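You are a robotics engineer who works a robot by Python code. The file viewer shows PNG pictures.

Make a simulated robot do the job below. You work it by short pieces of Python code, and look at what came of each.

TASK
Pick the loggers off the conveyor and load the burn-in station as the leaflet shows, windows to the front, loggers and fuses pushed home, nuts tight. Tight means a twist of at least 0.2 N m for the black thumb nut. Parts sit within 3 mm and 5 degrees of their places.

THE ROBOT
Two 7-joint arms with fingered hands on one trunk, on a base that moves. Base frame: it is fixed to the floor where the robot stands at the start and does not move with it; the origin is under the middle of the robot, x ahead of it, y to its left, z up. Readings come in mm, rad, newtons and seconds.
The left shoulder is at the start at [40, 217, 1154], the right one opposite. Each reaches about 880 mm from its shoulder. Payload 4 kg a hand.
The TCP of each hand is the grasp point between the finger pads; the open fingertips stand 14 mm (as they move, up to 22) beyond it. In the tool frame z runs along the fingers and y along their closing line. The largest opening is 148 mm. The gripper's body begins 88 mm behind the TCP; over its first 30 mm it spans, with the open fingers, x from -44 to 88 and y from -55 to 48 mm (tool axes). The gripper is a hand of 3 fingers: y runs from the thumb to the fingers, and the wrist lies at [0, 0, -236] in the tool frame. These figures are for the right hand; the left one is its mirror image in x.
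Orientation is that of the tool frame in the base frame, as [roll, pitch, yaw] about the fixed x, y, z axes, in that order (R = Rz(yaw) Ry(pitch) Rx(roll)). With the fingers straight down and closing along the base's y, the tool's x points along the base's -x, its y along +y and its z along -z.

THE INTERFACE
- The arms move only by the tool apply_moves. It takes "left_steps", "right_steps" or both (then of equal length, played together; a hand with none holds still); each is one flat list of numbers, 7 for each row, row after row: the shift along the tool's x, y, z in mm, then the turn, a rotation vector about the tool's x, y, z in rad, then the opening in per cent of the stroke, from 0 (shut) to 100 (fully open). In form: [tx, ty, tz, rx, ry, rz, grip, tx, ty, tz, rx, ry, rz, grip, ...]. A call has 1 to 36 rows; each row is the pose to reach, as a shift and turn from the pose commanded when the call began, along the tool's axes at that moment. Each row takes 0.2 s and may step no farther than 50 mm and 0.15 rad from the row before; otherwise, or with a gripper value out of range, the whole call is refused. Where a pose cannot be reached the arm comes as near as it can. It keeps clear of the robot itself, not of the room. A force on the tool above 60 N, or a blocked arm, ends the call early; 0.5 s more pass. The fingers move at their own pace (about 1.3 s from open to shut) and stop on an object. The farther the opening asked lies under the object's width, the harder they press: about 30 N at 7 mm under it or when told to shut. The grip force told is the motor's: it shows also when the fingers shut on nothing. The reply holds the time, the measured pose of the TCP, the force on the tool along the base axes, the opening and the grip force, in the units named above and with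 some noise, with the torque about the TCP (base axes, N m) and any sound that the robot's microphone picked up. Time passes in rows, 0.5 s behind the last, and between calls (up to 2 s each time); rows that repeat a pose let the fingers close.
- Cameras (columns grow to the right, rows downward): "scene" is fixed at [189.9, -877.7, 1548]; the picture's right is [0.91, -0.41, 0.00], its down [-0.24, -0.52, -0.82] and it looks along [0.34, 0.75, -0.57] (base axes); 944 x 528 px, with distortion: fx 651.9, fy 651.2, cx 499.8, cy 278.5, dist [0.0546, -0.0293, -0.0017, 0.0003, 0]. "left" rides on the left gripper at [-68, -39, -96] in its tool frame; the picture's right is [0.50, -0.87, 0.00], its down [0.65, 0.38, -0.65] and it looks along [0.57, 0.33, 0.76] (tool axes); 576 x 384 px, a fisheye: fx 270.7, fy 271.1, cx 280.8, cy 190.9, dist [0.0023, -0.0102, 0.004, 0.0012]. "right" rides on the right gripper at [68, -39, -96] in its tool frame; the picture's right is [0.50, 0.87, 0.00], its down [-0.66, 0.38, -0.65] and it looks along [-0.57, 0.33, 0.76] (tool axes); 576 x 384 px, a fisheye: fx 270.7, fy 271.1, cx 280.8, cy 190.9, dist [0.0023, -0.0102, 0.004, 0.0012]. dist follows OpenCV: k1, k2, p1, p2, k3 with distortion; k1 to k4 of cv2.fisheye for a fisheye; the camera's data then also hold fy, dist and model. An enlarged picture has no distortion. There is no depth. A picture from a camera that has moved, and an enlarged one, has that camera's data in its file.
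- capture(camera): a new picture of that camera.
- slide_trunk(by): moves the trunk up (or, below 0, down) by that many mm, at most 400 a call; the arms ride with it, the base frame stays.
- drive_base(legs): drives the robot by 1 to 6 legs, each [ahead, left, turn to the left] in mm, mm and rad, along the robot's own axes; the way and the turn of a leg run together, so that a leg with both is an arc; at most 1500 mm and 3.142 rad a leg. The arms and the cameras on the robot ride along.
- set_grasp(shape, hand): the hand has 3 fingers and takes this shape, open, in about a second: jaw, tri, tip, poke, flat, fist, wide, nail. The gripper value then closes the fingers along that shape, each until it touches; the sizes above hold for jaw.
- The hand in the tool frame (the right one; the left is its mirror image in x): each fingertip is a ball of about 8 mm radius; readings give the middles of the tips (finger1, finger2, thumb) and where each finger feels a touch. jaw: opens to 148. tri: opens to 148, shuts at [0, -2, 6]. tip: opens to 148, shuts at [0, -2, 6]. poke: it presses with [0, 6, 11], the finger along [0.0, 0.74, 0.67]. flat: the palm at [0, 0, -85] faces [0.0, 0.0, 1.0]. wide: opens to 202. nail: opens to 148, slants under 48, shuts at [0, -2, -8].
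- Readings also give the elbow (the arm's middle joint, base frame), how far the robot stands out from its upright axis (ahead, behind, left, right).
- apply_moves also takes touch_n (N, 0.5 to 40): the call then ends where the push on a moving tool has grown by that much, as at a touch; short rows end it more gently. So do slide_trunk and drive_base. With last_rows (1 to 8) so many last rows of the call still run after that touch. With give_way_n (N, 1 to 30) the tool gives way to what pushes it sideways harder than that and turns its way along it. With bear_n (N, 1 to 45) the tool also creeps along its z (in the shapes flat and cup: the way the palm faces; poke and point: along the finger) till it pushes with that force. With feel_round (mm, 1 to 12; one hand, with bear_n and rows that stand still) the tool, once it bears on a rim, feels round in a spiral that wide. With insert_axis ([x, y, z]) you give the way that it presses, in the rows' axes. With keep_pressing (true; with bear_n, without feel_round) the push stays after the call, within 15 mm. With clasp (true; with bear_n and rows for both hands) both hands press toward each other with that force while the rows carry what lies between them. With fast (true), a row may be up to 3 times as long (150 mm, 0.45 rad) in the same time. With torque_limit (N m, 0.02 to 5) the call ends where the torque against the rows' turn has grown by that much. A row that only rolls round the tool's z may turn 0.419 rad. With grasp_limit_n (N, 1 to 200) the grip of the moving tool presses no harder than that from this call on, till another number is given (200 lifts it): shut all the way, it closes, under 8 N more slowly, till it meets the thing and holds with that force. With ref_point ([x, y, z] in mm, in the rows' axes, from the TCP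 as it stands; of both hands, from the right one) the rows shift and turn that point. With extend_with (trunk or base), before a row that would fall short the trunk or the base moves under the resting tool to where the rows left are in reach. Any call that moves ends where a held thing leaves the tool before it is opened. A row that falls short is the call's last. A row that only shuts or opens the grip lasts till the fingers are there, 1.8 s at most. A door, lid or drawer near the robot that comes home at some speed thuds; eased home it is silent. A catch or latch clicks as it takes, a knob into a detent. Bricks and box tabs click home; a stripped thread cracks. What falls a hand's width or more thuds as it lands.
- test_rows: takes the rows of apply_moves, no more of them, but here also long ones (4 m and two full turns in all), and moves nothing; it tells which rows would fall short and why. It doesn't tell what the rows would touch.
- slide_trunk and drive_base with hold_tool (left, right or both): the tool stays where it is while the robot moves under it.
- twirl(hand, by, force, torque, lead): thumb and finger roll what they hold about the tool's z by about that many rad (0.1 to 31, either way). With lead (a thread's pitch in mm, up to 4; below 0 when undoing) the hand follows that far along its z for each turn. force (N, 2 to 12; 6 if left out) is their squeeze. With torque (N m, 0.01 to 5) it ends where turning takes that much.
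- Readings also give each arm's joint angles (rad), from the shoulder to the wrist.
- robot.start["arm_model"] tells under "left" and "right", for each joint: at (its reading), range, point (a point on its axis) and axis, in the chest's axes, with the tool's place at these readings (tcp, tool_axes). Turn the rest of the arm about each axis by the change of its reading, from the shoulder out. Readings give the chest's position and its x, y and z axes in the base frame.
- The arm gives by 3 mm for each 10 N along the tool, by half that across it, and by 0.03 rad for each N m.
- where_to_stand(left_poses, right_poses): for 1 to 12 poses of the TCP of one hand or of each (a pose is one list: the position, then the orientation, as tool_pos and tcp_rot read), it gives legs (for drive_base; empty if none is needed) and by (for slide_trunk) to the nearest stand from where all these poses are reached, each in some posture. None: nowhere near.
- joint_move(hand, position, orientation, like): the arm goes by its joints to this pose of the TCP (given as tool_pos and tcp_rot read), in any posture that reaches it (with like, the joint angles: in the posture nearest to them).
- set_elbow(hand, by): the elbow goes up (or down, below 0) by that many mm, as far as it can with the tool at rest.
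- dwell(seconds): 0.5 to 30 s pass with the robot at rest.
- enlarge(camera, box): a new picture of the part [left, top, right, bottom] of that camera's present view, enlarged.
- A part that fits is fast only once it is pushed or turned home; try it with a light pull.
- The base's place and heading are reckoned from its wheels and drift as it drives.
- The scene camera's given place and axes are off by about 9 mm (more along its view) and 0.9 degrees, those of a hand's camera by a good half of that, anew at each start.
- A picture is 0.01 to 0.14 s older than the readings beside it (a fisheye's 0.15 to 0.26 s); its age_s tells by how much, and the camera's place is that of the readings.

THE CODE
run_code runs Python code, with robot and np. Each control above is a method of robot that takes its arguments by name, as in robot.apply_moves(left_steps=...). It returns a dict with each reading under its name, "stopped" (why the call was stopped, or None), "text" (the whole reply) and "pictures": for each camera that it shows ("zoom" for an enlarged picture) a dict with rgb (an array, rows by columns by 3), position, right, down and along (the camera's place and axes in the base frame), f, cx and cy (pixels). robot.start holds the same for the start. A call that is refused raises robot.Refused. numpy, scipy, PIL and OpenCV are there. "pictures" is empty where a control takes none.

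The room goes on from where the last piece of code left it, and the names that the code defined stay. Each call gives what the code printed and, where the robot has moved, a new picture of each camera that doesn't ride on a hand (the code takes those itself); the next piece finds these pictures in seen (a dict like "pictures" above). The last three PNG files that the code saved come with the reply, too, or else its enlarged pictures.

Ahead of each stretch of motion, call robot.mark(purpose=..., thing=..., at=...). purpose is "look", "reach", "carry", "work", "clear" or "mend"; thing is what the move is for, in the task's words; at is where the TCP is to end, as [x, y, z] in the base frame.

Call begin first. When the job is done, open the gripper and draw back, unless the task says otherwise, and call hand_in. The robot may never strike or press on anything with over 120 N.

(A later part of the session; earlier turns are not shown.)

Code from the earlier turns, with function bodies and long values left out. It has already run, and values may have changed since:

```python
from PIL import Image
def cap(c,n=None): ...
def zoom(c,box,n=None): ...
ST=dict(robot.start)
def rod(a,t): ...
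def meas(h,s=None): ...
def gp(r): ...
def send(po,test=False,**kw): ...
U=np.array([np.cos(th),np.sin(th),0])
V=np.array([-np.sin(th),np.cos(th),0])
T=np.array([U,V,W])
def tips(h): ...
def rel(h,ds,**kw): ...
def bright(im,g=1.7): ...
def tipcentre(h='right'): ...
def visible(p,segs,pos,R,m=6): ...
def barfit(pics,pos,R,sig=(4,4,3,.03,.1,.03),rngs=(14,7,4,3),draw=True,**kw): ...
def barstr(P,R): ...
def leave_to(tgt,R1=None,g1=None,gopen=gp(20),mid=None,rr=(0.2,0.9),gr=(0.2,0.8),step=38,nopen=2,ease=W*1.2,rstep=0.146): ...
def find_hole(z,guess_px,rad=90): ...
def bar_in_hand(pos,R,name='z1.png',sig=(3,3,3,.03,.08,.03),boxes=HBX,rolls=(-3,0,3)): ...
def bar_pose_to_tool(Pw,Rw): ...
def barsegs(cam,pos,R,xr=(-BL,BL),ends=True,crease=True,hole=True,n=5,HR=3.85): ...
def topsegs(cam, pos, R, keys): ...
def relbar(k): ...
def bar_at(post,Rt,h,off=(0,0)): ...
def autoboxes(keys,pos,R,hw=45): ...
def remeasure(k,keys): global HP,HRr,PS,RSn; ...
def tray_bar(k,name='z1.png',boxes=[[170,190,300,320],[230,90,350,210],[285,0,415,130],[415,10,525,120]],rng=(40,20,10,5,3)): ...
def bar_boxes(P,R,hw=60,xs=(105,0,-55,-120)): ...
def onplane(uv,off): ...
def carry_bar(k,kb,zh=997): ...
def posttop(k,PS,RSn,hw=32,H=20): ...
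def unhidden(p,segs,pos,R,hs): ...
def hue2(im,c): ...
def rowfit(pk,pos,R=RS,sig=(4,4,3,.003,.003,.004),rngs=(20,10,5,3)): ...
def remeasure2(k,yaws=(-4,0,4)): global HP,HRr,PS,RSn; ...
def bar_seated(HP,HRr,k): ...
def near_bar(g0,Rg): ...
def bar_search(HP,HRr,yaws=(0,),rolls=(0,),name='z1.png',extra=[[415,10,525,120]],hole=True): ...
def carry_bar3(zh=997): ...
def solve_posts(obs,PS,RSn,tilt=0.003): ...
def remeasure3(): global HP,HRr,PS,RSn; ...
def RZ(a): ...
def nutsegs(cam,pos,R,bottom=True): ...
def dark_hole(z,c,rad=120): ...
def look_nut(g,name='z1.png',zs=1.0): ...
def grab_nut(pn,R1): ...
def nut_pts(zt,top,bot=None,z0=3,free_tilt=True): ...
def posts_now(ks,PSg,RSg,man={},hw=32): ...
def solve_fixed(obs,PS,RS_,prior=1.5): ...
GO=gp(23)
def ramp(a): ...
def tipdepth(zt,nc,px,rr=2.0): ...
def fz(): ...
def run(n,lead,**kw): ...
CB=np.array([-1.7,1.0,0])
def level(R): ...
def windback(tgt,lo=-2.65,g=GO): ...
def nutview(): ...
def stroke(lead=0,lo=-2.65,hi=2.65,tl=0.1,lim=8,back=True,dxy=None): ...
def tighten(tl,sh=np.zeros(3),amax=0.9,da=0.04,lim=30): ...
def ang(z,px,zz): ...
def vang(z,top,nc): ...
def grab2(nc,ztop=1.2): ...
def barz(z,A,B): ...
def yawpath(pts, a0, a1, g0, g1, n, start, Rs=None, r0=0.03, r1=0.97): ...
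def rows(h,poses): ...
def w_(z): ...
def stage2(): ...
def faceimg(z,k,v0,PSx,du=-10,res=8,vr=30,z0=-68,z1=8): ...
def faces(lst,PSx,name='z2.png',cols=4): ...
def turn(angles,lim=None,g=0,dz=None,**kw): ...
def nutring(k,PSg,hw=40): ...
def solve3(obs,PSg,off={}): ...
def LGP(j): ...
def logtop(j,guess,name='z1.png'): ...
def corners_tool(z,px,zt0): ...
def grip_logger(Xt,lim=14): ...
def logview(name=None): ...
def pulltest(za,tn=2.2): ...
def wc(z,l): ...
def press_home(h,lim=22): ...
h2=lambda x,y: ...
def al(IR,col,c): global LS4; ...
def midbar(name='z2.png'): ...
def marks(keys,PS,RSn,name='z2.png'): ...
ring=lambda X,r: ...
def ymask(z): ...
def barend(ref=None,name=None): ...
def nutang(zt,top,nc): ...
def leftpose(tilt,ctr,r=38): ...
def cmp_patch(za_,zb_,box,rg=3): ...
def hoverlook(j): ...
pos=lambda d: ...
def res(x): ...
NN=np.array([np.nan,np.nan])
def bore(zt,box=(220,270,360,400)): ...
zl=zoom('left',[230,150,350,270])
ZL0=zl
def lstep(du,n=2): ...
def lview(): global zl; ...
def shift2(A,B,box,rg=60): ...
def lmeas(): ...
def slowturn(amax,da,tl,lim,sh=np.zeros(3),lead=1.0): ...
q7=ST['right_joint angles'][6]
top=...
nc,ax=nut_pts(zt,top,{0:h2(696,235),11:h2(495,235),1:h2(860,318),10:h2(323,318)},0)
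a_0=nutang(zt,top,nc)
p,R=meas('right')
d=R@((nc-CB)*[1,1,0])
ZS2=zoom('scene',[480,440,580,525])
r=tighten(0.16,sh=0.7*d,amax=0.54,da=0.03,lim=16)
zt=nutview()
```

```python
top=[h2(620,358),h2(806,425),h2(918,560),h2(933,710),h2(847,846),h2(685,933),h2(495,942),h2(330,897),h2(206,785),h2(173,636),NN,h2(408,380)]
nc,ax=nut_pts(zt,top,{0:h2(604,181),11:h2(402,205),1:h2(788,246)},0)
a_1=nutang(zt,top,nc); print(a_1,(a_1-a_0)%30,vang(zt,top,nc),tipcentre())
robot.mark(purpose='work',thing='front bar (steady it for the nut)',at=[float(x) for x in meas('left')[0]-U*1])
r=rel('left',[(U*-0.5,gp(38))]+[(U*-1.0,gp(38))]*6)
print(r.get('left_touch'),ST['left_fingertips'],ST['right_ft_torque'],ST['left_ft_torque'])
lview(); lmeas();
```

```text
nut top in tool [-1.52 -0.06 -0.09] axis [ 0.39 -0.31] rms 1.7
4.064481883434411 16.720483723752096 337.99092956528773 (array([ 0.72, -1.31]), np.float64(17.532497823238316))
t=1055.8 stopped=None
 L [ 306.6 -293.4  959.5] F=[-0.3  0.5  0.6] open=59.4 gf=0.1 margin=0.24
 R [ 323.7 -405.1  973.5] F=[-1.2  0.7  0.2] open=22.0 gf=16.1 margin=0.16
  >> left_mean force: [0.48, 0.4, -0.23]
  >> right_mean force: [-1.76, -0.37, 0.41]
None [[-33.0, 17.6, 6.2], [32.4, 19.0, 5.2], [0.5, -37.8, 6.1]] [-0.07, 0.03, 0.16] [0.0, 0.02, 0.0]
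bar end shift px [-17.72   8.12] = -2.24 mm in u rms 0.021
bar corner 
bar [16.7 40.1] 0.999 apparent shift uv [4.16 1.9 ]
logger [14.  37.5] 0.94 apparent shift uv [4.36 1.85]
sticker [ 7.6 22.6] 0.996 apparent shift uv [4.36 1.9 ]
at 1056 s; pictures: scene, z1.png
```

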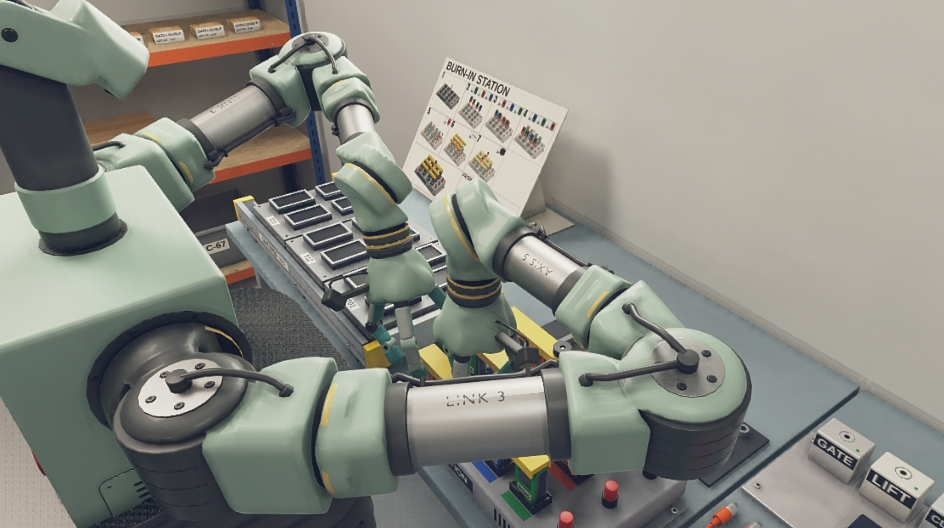

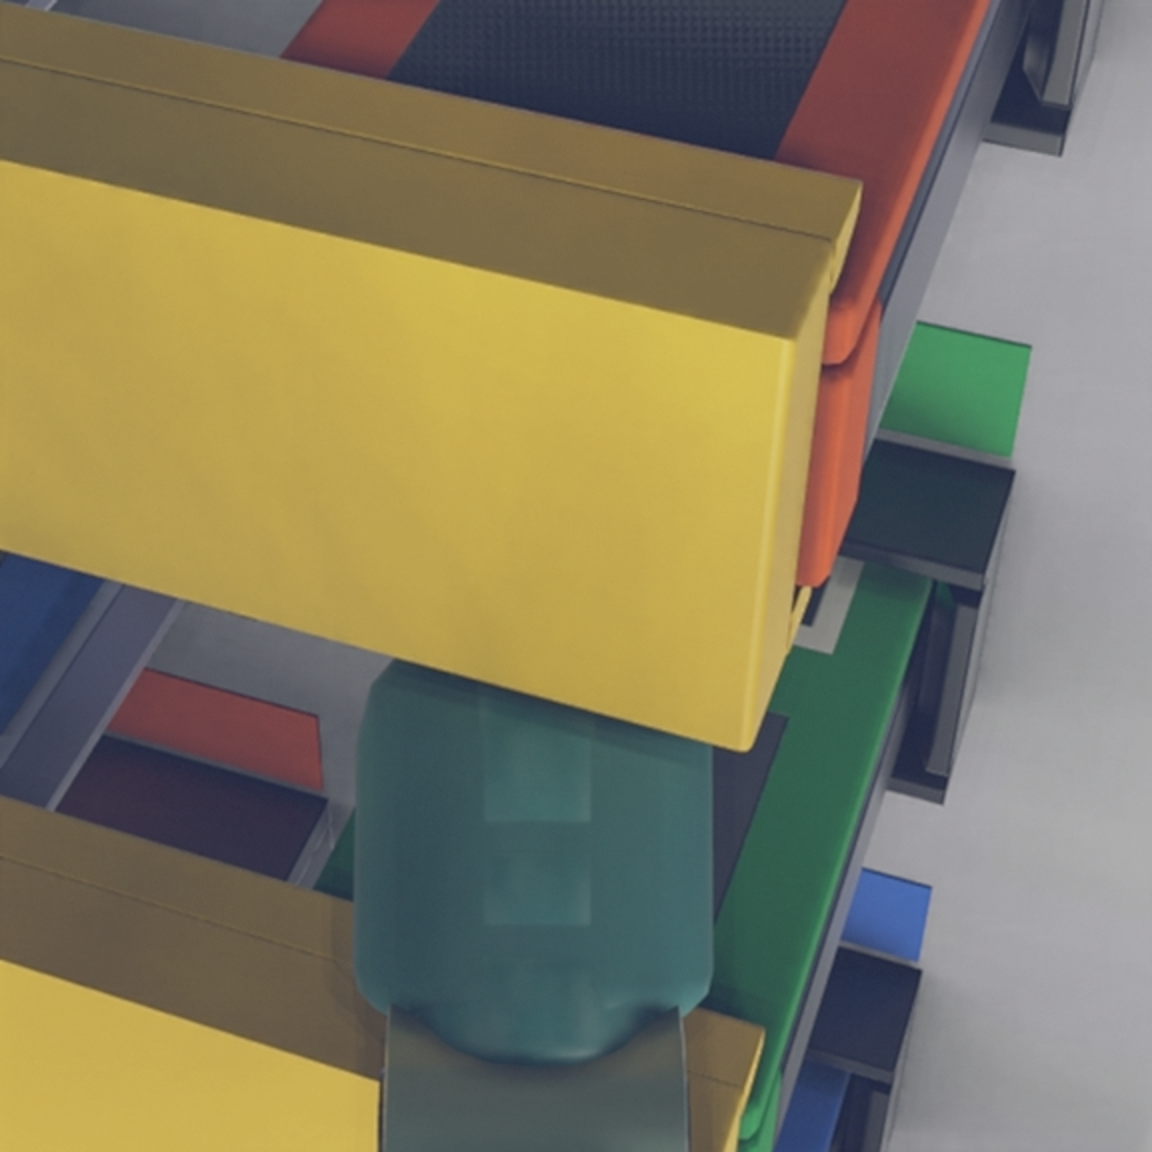

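```python
r=rel('left',[(U*-0.4+V*0.2,gp(38))]+[(U*-0.8+V*0.4,gp(38))]*8)
print(T@np.array(r['left_mean force']),r.get('left_touch'),ST['left_fingertips'],ST['right_ft_torque'],ST['left_ft_torque'])
lview(); lmeas(); print('finger',shift2(ZL0,zl,(165,470,365,540),rg=15))
```

```text
t=1058.2 stopped=None
 L [ 306.8 -292.5  960.4] F=[1.3 0.1 0.5] open=59.3 gf=0.0 margin=0.24
 R [ 323.7 -405.1  973.5] F=[-1.8  0.4  0.3] open=22.2 gf=16.1 margin=0.16
  >> left_mean force: [0.58, 0.28, -0.01]
  >> right_mean force: [-2.3, -0.35, 0.23]
[ 0.63  0.15 -0.01] [None, [26.7, 15.0, 5.8], None] [[-33.0, 17.6, 6.2], [32.4, 19.0, 5.2], [0.5, -37.8, 6.1]] [0.01, 0.0, 0.13] [0.0, -0.03, 0.0]
bar end shift px [-13.64   6.18] = -1.72 mm in u rms 0.020
bar corner 
bar [14.9 43.9] 0.999 apparent shift uv [4.71 1.79]
logger [12.1 44.8] 0.933 apparent shift uv [5.41 1.77]
sticker [ 5.7 27.1] 0.998 apparent shift uv [5.41 1.74]
finger (array([0.75, 8.47]), 0.841)
at 1058 s; pictures: scene, z1.png
```

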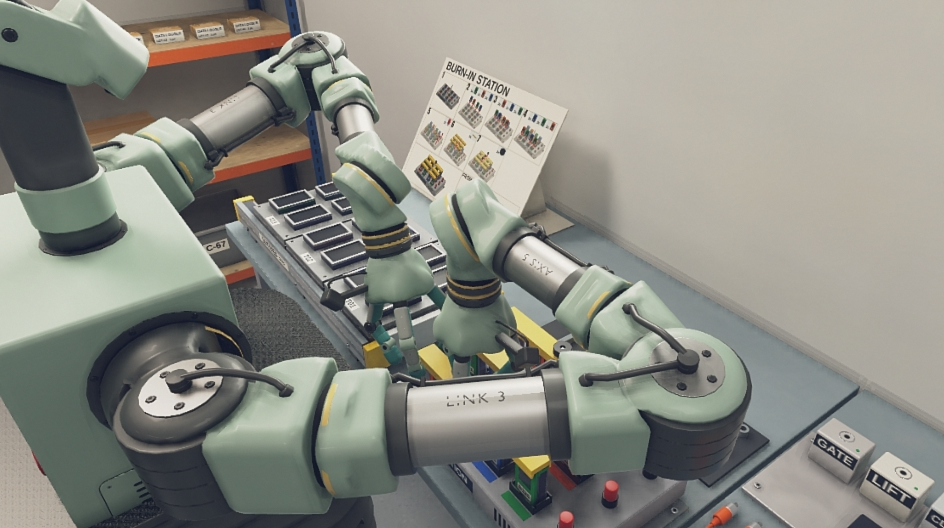

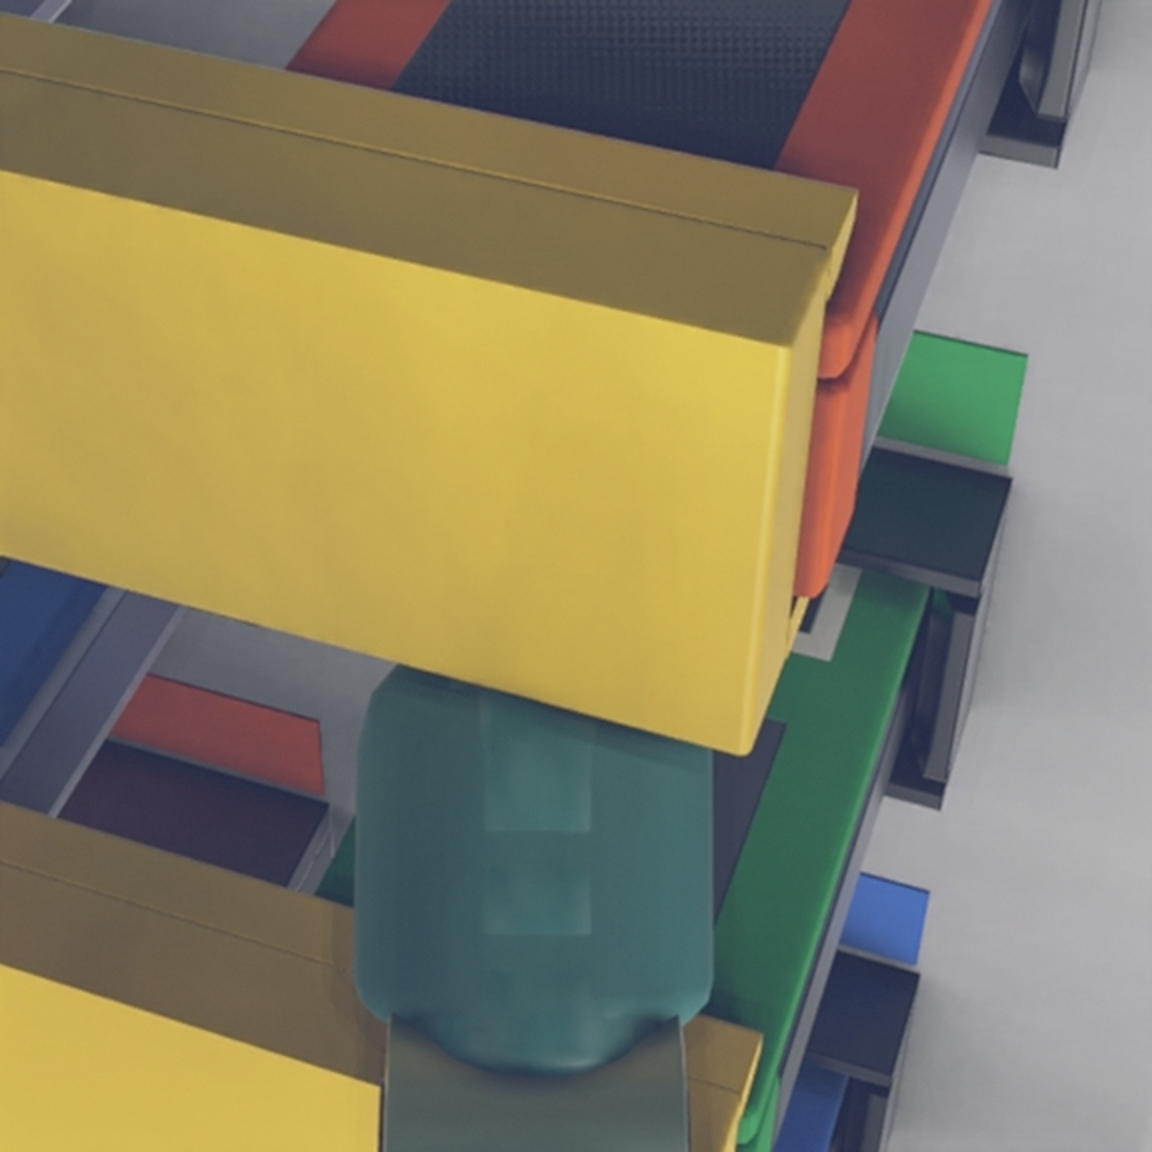

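```python
zt=nutview()
p,R=meas('right'); d=R@((nc-CB)*[1,1,0]); print(T@d)
robot.mark(purpose='work',thing='black thumb nut (front)',at=[float(x) for x in p+0.6*d])
q7=ST['right_joint angles'][6]
r=windback(p+0.6*d,lo=q7-0.15)
lview(); lmeas(); print('finger',shift2(ZL0,zl,(165,470,365,540),rg=15))
Image.fromarray(bright(zl['rgb'],1.2)).save('z3.png')
zt=nutview()
```

```text
[ 0.88 -0.63  0.  ]
t=1060.7 stopped=None
 L [ 306.9 -292.5  960.5] F=[1.3 0.  0. ] open=59.5 gf=0.1 margin=0.24
 R [ 323.9 -405.2  973.5] F=[0.  0.1 1.3] open=27.9 gf=0.1 margin=0.16
[1.66, 0.702, -1.456, 2.356, -2.073, 2.019, 1.318] [3.138, -0.002, -1.674]
bar end shift px [-8.74  3.5 ] = -1.10 mm in u rms 0.021
bar corner 
bar [15.2 38.3] 0.998 apparent shift uv [4.04 1.76]
logger [12.6 43.6] 0.935 apparent shift uv [5.23 1.81]
sticker [ 5.9 26.5] 0.996 apparent shift uv [5.29 1.75]
finger (array([0.61, 5.97]), 0.821)
at 1061 s; pictures: scene, z3.png, z1.png
```

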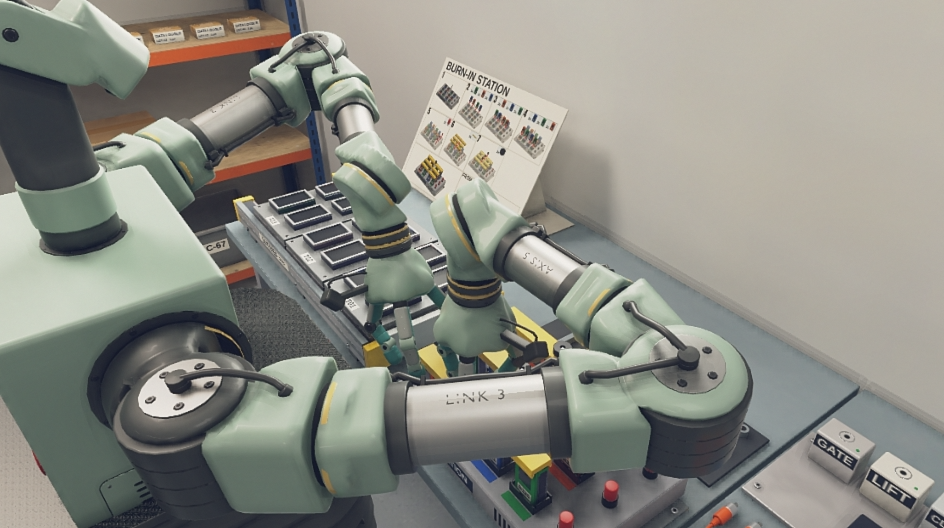

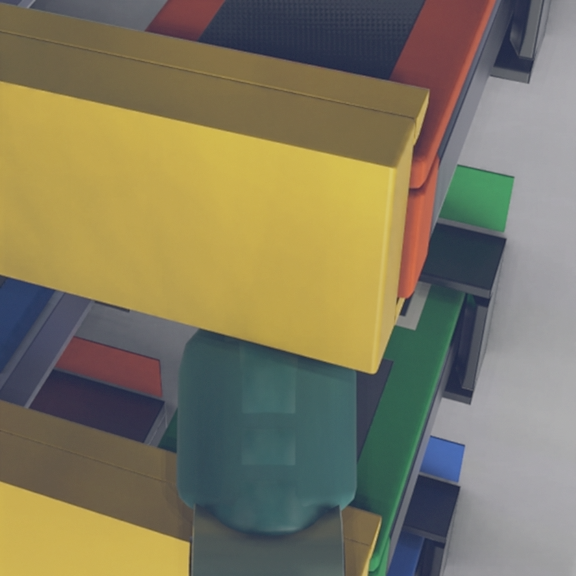

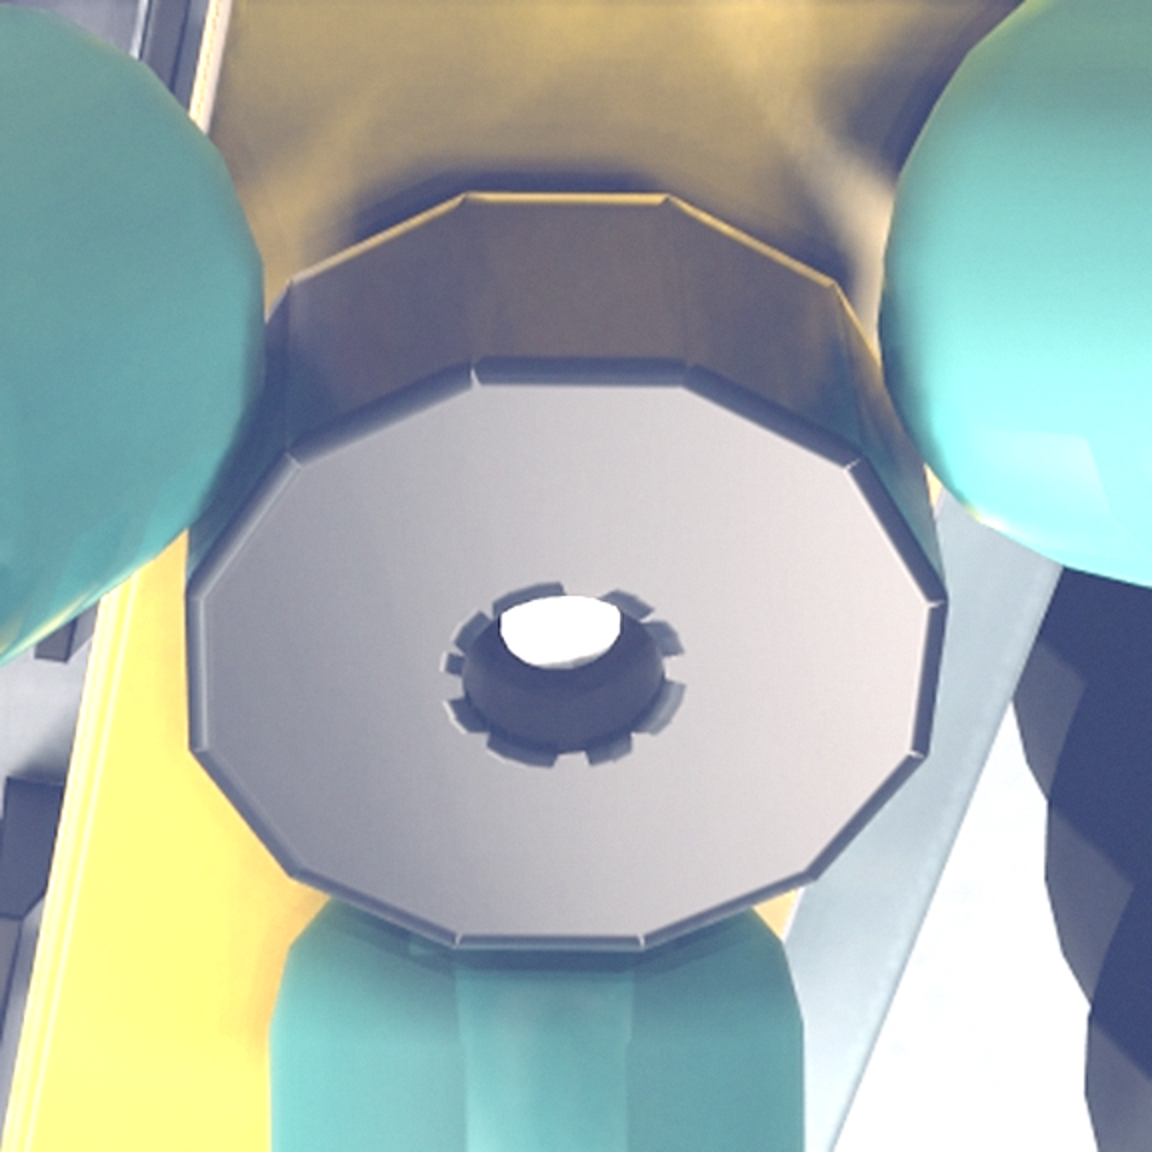

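```python
top=[h2(687,373),h2(856,462),h2(943,603),h2(925,757),h2(815,880),h2(641,945),h2(457,943),h2(293,876),h2(191,748),h2(190,597),h2(291,458),h2(475,372)]
nc,ax=nut_pts(zt,top,{0:h2(668,195),11:h2(466,194),1:h2(836,285),10:h2(289,283)},0)
a_2=nutang(zt,top,nc); print(a_2,vang(zt,top,nc),tipcentre())
p,R=meas('right'); d=R@((nc-CB)*[1,1,0]); print('shift uvz',T@d)
ZL3=zl
if np.linalg.norm(d)<1.5:
    r=tighten(0.27,sh=0.4*d,amax=0.275,da=0.025,lim=24)
    print('left F',T@np.array(ST['left_ft_force']),r.get('left_touch'),ST['left_fingertips'])
    lview(); lmeas(); print('finger',shift2(ZL0,zl,(165,470,365,540),rg=25))
    Image.fromarray(bright(zl['rgb'],1.2)).save('z3.png')
    zt=nutview()
```

```text
nut top in tool [-1.47  0.25 -0.23] axis [ 0.28 -0.7 ] rms 1.2
4.140729020465145 346.31751243537883 (array([0.45, 0.09]), np.float64(20.5027403015487))
shift uvz [ 0.64 -0.45 -0.  ]
t=1064.7 stopped=None
 L [ 306.7 -292.1  960.4] F=[ 1.8  0.2 -0.2] open=59.3 gf=0.0 margin=0.24
 R [ 324.5 -405.2  972.2] F=[-3.   0.4  0.8] open=20.3 gf=23.4 margin=0.16
right tips [[16.3, 9.8, 4.5], [-12.3, 9.1, 5.1], [-0.2, -17.3, 5.7]] {'right_touch': [[11.5, 4.7, 4.8], [-8.6, 6.3, 5.9], [0.9, -12.6, 7.0]]}
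turned 0.2610000000000001 q7 1.564 torque [-0.02, -0.04, 0.22] force [-3.0, -0.2, 0.8]
left F [ 1.79  0.24 -0.2 ] [None, [26.7, 16.4, 6.1], None] [[-33.0, 17.6, 6.2], [32.4, 19.0, 5.2], [0.5, -37.8, 6.1]]
bar end shift px [-12.91   6.1 ] = -1.63 mm in u rms 0.018
bar corner 
bar [ 9.8 43.4] 0.998 apparent shift uv [4.78 1.31]
logger [ 7.8 44.6] 0.937 apparent shift uv [5.51 1.33]
sticker [ 3.2 26.8] 0.998 apparent shift uv [5.48 1.32]
finger (array([-0.78,  5.95]), 0.814)
at 1065 s; pictures: scene, z3.png, z1.png
```

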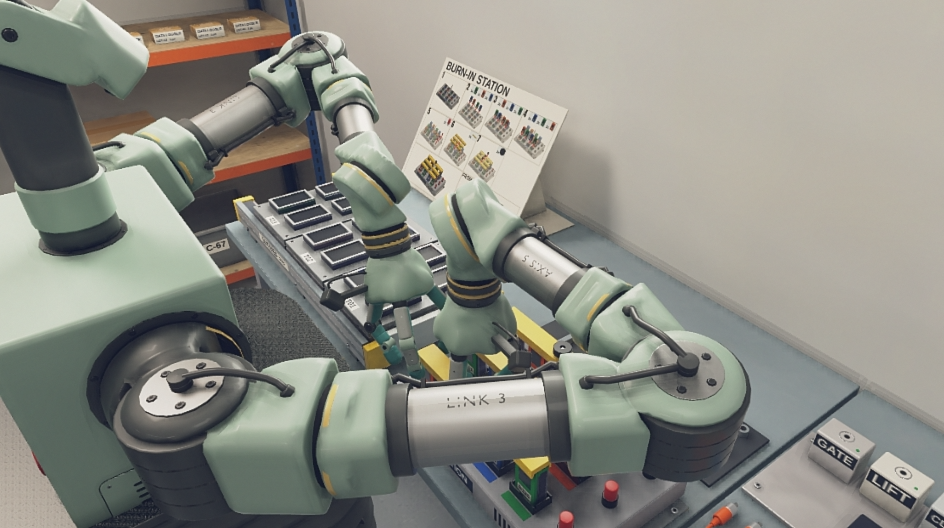

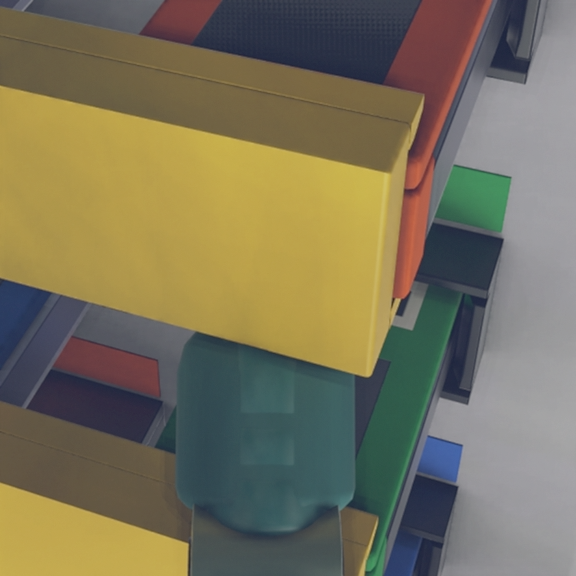

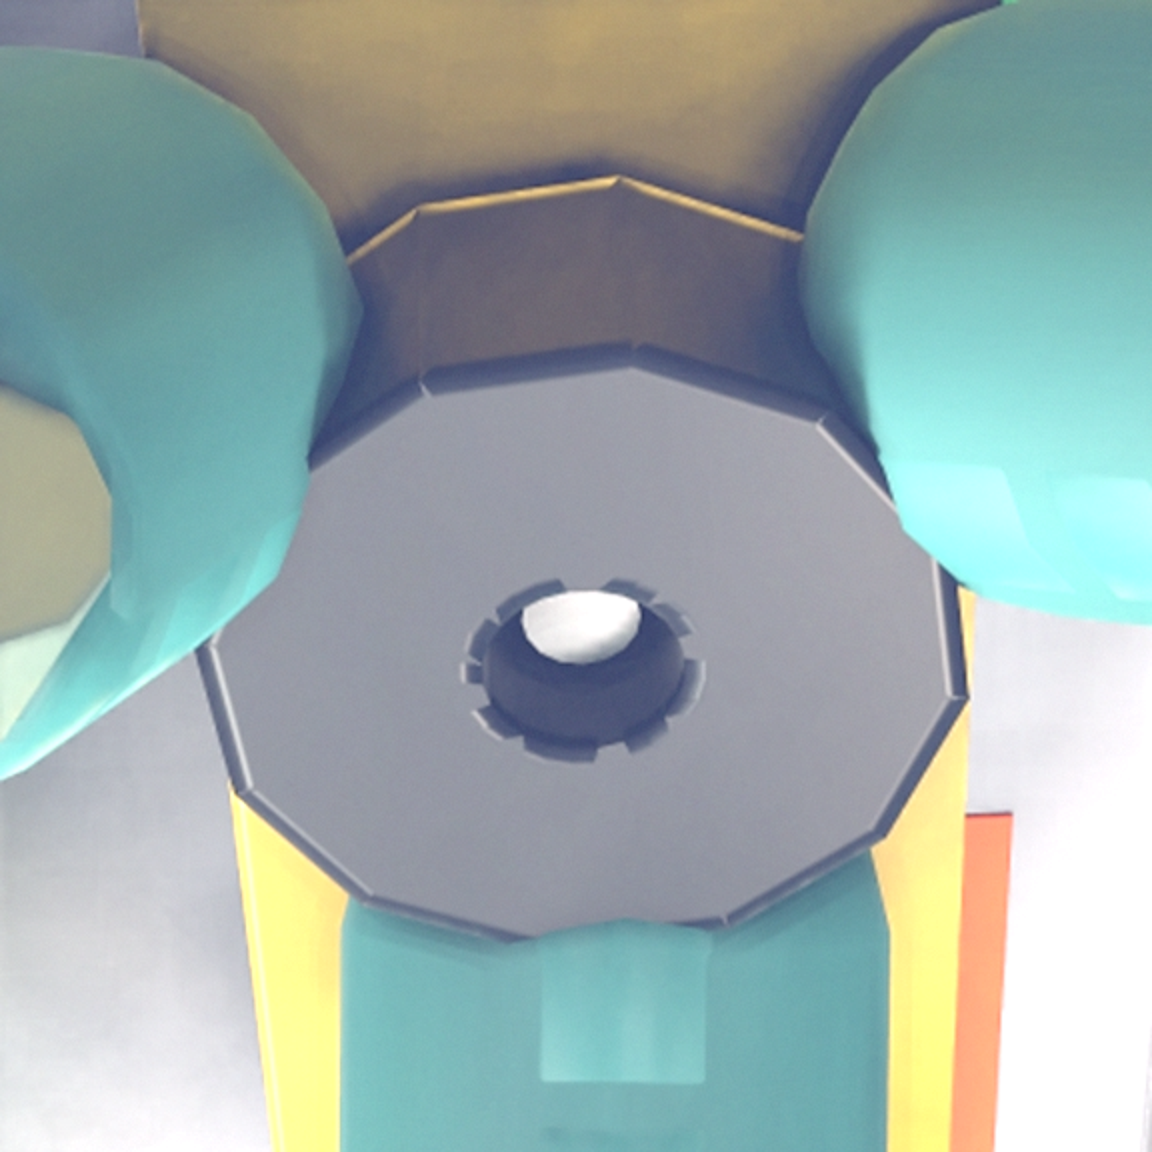

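```python
top=[h2(633,353),h2(825,418),NN,h2(965,697),h2(883,836),h2(727,925),h2(520,940),h2(368,902),h2(240,793),h2(205,645),NN,h2(423,381)]
nc,ax=nut_pts(zt,top,{0:h2(619,178),11:h2(417,209)},0)
a_3=nutang(zt,top,nc); print(a_3,(a_3-a_2)%30,vang(zt,top,nc),tipcentre())
o=[]
for i in range(6):
    q=robot.capture(camera='left'); o.append((q.get('time_s'),q.get('right_ft_torque'),q.get('left_ft_force')))
for x in o: print(x)
```

```text
nut top in tool [-1.06  0.78  0.05] axis [ 0.07 -0.53] rms 2.5
8.752862445466604 4.61213342500146 335.9753586586247 (array([ 2.24, -0.21]), np.float64(17.26242606686827))
(None, None, None)
(None, None, None)
(None, None, None)
(None, None, None)
(None, None, None)
(None, None, None)
at 1065 s; pictures: none, as the robot has not moved
```

```python
r=turn([0.02,0.04,0.06,0.08,0.095,0.11],lim=24,torque_limit=0.085)
print('left F',T@np.array(ST['left_ft_force']),r.get('left_touch'),ST['left_fingertips'])
lview(); lmeas(); print('finger',shift2(ZL0,zl,(165,470,365,540),rg=25))
Image.fromarray(bright(zl['rgb'],1.2)).save('z3.png')
zt=nutview()
```

```text
t=1066.4 stopped=None
 L [ 306.8 -292.1  960.2] F=[ 1.3 -0.9 -0.1] open=59.3 gf=0.0 margin=0.24
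 R [ 324.3 -405.   972.3] F=[-2.   1.1 -0.4] open=20.9 gf=23.9 margin=0.15
right tips [[14.9, 8.7, 5.2], [-12.6, 9.4, 4.9], [0.7, -17.7, 5.7]] {'right_touch': [[12.2, 6.3, 5.1], [-9.8, 5.5, 5.0], [0.3, -13.6, 6.8]]}
turned 0.109 q7 1.669 torque [-0.05, -0.03, 0.18]
left F [ 1.34 -0.9  -0.1 ] [None, [27.3, 14.9, 5.3], None] [[-33.0, 17.6, 6.2], [32.4, 19.0, 5.2], [0.5, -37.8, 6.1]]
bar end shift px [-11.51   5.34] = -1.45 mm in u rms 0.021
bar corner 
bar [ 9.4 40.9] 0.998 apparent shift uv [4.49 1.24]
logger [ 7.7 44. ] 0.94 apparent shift uv [5.42 1.31]
sticker [ 2.9 26.8] 0.998 apparent shift uv [5.48 1.27]
finger (array([-1.4 ,  5.98]), 0.809)
at 1066 s; pictures: scene, z3.png, z1.png
```

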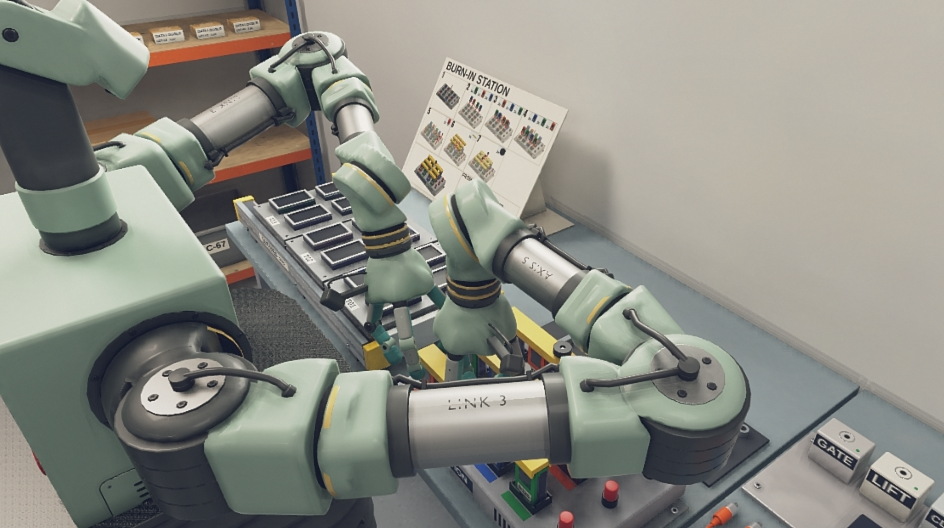

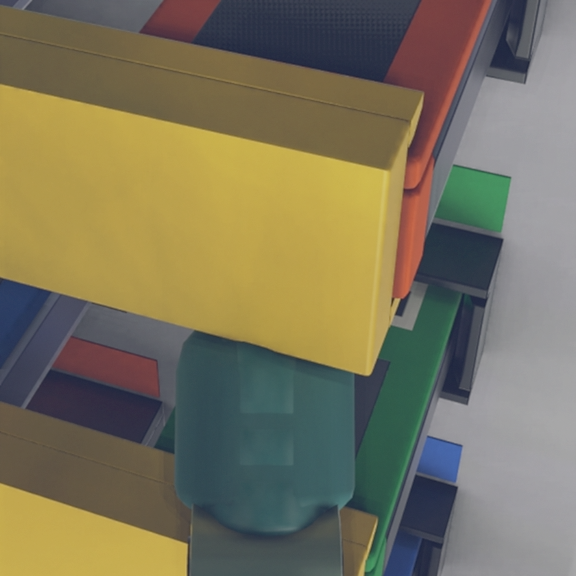

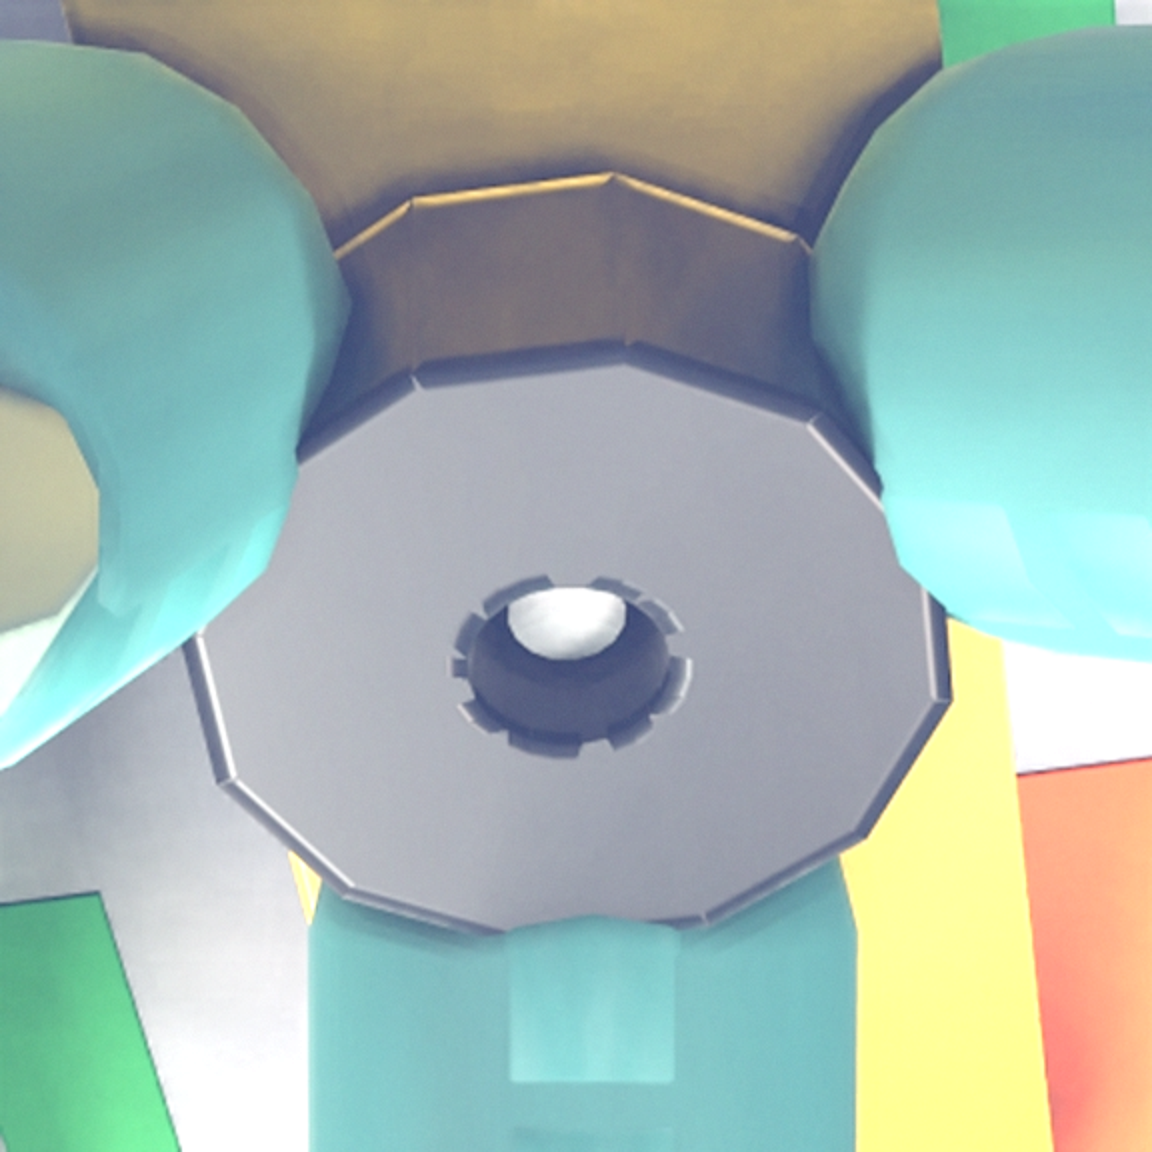

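```python
top=[h2(626,350),h2(815,417),NN,h2(947,700),h2(863,837),h2(705,922),h2(500,934),h2(347,891),h2(222,781),h2(188,637),NN,h2(415,376)]
nc,ax=nut_pts(zt,top,{0:h2(612,173),11:h2(411,202),1:h2(799,237)},0)
a_4=nutang(zt,top,nc); print(a_4,(a_4-a_3)%30,vang(zt,top,nc),tipcentre())
cap('scene'); zs=zoom('scene',[480,440,580,525])
print('logger label',cmp_patch(ZS2,zs,(392,262,480,370)),'socket',cmp_patch(ZS2,zs,(480,380,560,450)))
print(r['text'])
```

```text
nut top in tool [-1.09  0.2  -0.04] axis [ 0.63 -0.63] rms 2.3
16.23853405260016 7.485671607133554 337.2158281518042 (array([ 0.9 , -0.79]), np.float64(16.912773528936235))
logger label (array([-0., -0.]), 0.06) socket (array([-0. ,  0.1]), 0.09)
time_s: 1066.4
left_tool_pos: [360.5, -222.5, 960.2]
left_tcp_rot: [2.837, 0.165, 0.707]
left_ft_force: [1.5, -0.6, -0.1]
left_ft_torque: [-0.02, -0.07, 0.01]
left_opening: 59.3
left_gripper_force: 0.0
left_shape: jaw
left_fingertips: [[-33.0, 17.6, 6.2], [32.4, 19.0, 5.2], [0.5, -37.8, 6.1]]
left_touch: [-, [27.3, 14.9, 5.3], -]
left_joint angles: [1.838, 0.332, -1.751, 2.276, -1.897, 1.196, -2.573]
left_elbow: [337.4, 125.6, 1243.5]
right_tool_pos: [400.9, -329.4, 972.3]
right_tcp_rot: [-3.138, 0.003, -2.044]
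right_ft_force: [-2.2, 0.7, -0.4]
right_ft_torque: [-0.05, -0.03, 0.18]
right_opening: 20.9
right_gripper_force: 23.9
right_shape: tip
right_fingertips: [[14.9, 8.7, 5.2], [-12.6, 9.4, 4.9], [0.7, -17.7, 5.7]]
right_touch: [[12.2, 6.3, 5.1], [-9.8, 5.5, 5.0], [0.3, -13.6, 6.8]]
right_joint angles: [1.618, 0.696, -1.405, 2.361, -2.117, 2.077, 1.669]
right_elbow: [454.9, -598.8, 1174.7]
right joints allow a turn about the tool's z of: [1.745, -4.887]
trunk travel left (down, up): [-325.0, 180.0]
robot x, y, heading: [31.0, -263.8, 0.221]
stands out: [458.0, 276.0, 376.0, 496.0]
chest position: [34.8, -257.2, 1153.8]
chest axes: [[0.9754, 0.2202, -0.0043], [-0.2202, 0.9754, 0.0006], [0.0043, 0.0004, 1.0]]
at 1066 s; pictures: 1935_zoom.png
```

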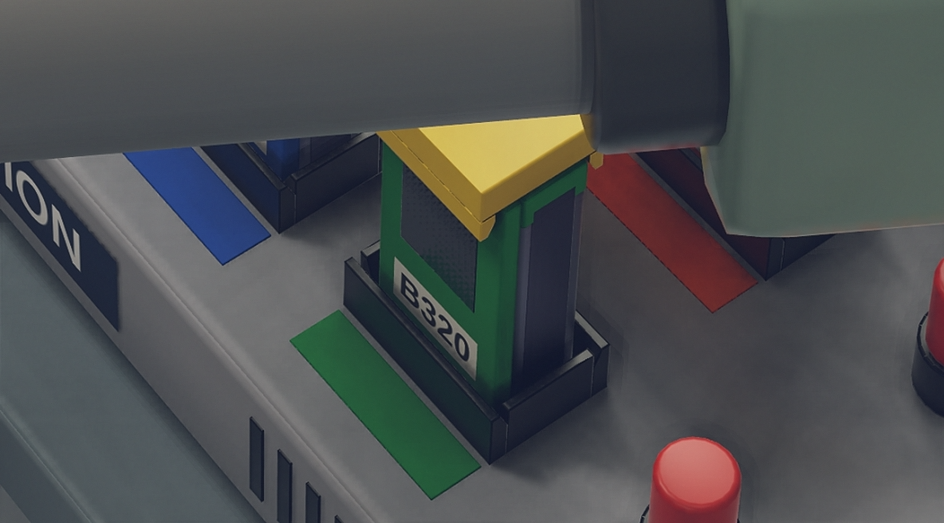

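```python
r=turn(list(np.arange(0.02,0.161,0.02)),lim=24,torque_limit=0.11)
print('left F',T@np.array(ST['left_ft_force']),r.get('left_touch'),ST['left_fingertips'],ST['left_ft_torque'])
lview(); lmeas(); print('finger',shift2(ZL0,zl,(165,470,365,540),rg=25))
Image.fromarray(bright(zl['rgb'],1.2)).save('z3.png')
zt=nutview()
```

```text
t=1069.5 stopped=None
 L [ 304.7 -293.2  959.5] F=[ 1.8 -0.7  0.6] open=59.2 gf=0.0 margin=0.24
 R [ 324.6 -405.1  972.2] F=[-3.   3.1 -0.5] open=20.9 gf=24.6 margin=0.15
right tips [[16.8, 9.4, 5.1], [-13.2, 7.6, 5.0], [0.3, -17.6, 4.9]] {'right_touch': [[11.8, 4.6, 5.2], [-10.5, 4.5, 4.9], [-0.2, -13.5, 5.8]]}
turned 0.158 q7 1.81 torque [-0.04, -0.01, 0.28]
left F [ 1.8  -0.69  0.6 ] [None, [27.6, 16.2, 6.2], None] [[-33.0, 17.6, 6.2], [32.4, 19.0, 5.2], [0.5, -37.8, 6.1]] [0.01, -0.04, -0.01]
bar end shift px [-14.28   6.72] = -1.80 mm in u rms 0.021
bar corner 
bar [ 6.  42.8] 0.998 apparent shift uv [4.77 0.94]
logger [ 4.1 43. ] 0.952 apparent shift uv [5.37 0.92]
sticker [ 0.9 25.8] 0.999 apparent shift uv [5.35 0.92]
finger (array([-2.37,  4.  ]), 0.804)
at 1069 s; pictures: scene, z3.png, z1.png
```

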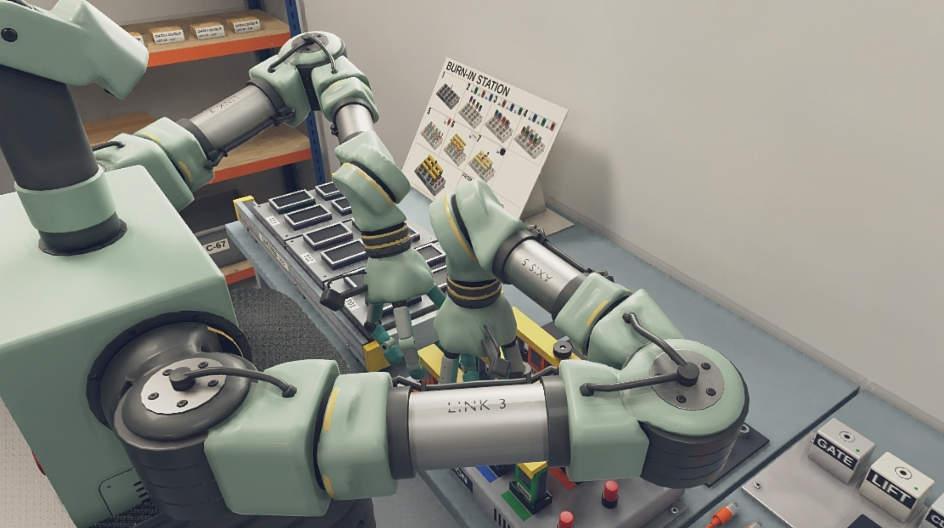

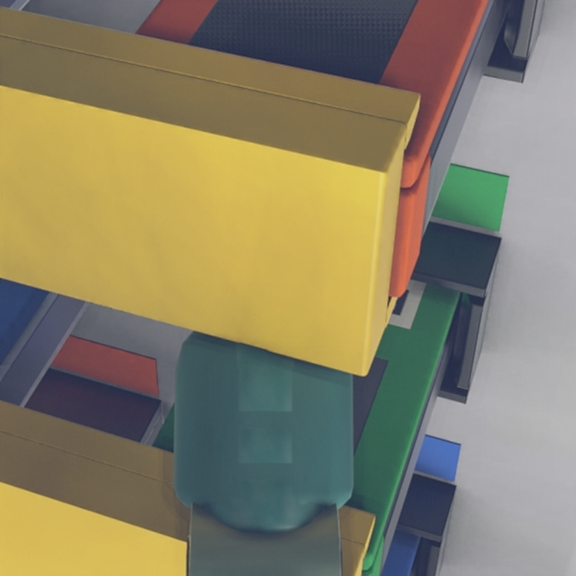

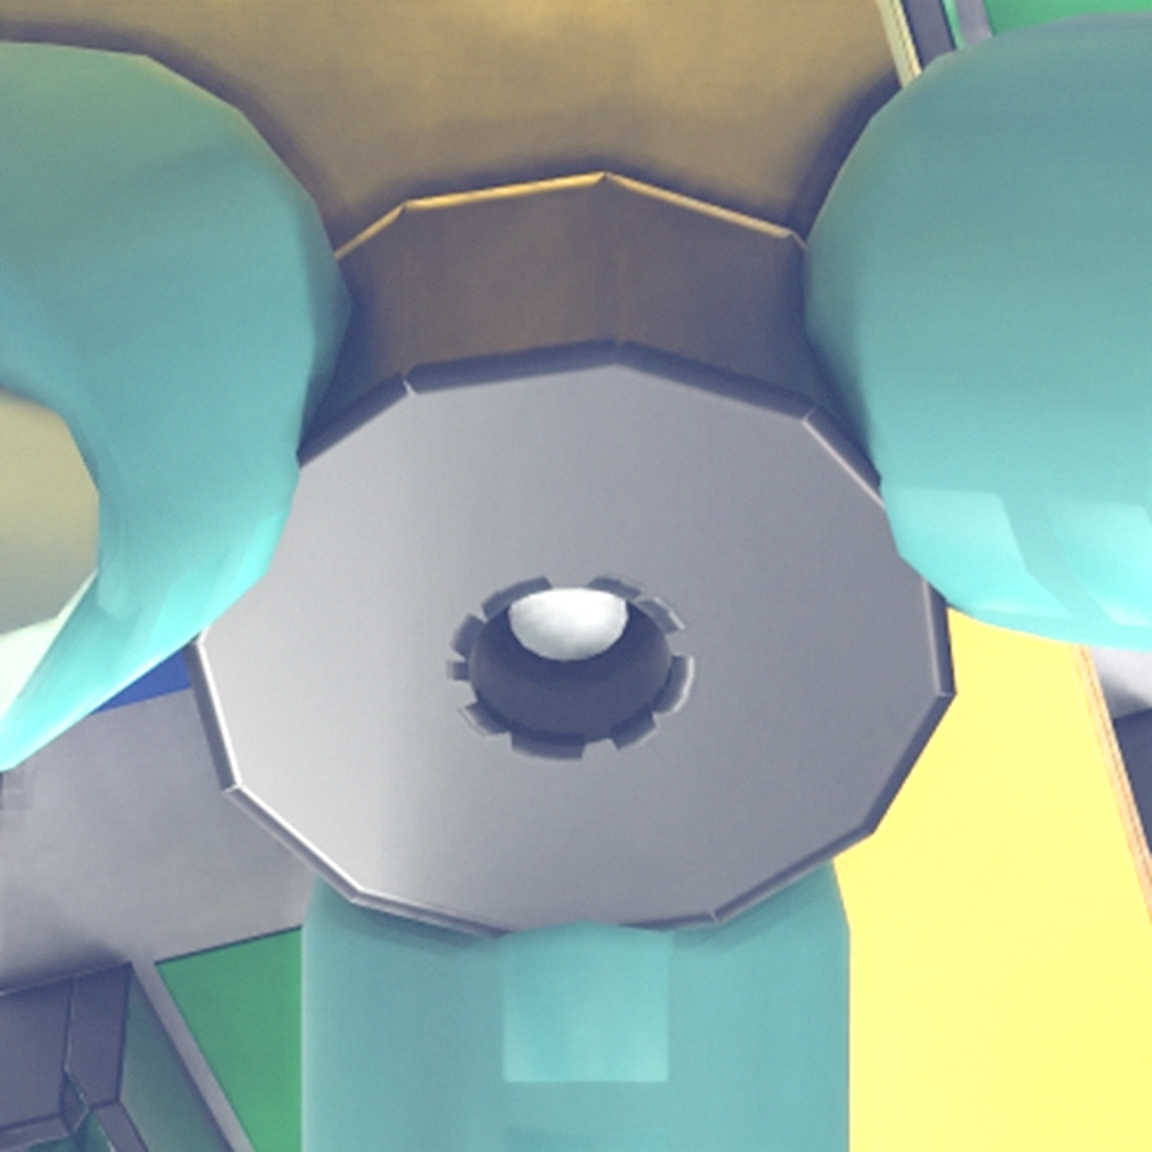

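```python
top=[h2(618,350),h2(810,412),NN,h2(953,692),h2(873,832),h2(717,919),h2(505,938),h2(357,897),h2(228,790),h2(192,643),NN,h2(408,380)]
nc,ax=nut_pts(zt,top,{0:h2(605,173),11:h2(404,204),1:h2(793,233)},0)
a_5=nutang(zt,top,nc); print(a_5,(a_5-a_4)%30,vang(zt,top,nc))
p,R=meas('right'); pl,Rl=meas('left')
robot.mark(purpose='clear',thing='black thumb nut (front)',at=[float(x) for x in p+[0,0,40]])
Rz=lambda a:R@rod([0,0,1],a)
po={'right':[(p,Rz(-0.02),0),(p,Rz(-0.04),0),(p,Rz(-0.04),GO),(p,Rz(-0.04),gp(24))],
    'left':[(pl+U*0.5,Rl,gp(38)),(pl+U*1.2,Rl,gp(38)),(pl+U*3.5,Rl,gp(38)),(pl+U*7+[0,0,1],Rl,gp(38))]}
print(GO,gp(24))
r=send(po); tips('right'); print(ST['right_ft_torque'])
lview(); 
zt=nutview()
cap('scene'); zs=zoom('scene',[480,440,580,525])
print('logger label',cmp_patch(ZS2,zs,(392,262,480,370)),'socket',cmp_patch(ZS2,zs,(480,380,560,450)))
Image.fromarray(bright(zl['rgb'],1.2)).save('z3.png'); lmeas();
```

```text
nut top in tool [-0.97  0.22 -0.17] axis [ 0.44 -0.73] rms 2.7
23.85132506900473 7.612791016404572 335.7760076371852
20.27027027027027 21.62162162162162
t=1070.9 stopped=None
 L [ 312.4 -292.3  960.5] F=[ 0.1 -0.   0.5] open=59.2 gf=0.2 margin=0.26
 R [ 324.2 -406.4  972.9] F=[-0.  -1.1 -0.3] open=29.4 gf=0.1 margin=0.15
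right tips [[19.8, 10.6, 6.1], [-18.5, 10.5, 6.2], [0.4, -23.0, 5.5]] {'right_touch': [[11.8, 4.6, 5.2], [-10.5, 4.5, 4.9], [-0.2, -13.5, 5.8]]}
[0.0, 0.03, 0.0]
bar end shift px [-15.95   6.98] = -2.01 mm in u rms 0.021
bar corner 
logger label (array([-0., -0.]), 0.08) socket (array([0.1, 0.1]), 0.09)
bar [  9.9 -14.6] 0.998 apparent shift uv [-1.88  0.77]
logger [  9.1 -10.9] 0.994 apparent shift uv [-1.6   0.78]
sticker [ 5.1 -6.7] 0.998 apparent shift uv [-1.61  0.62]
at 1071 s; pictures: scene, z1.png, z3.png
```

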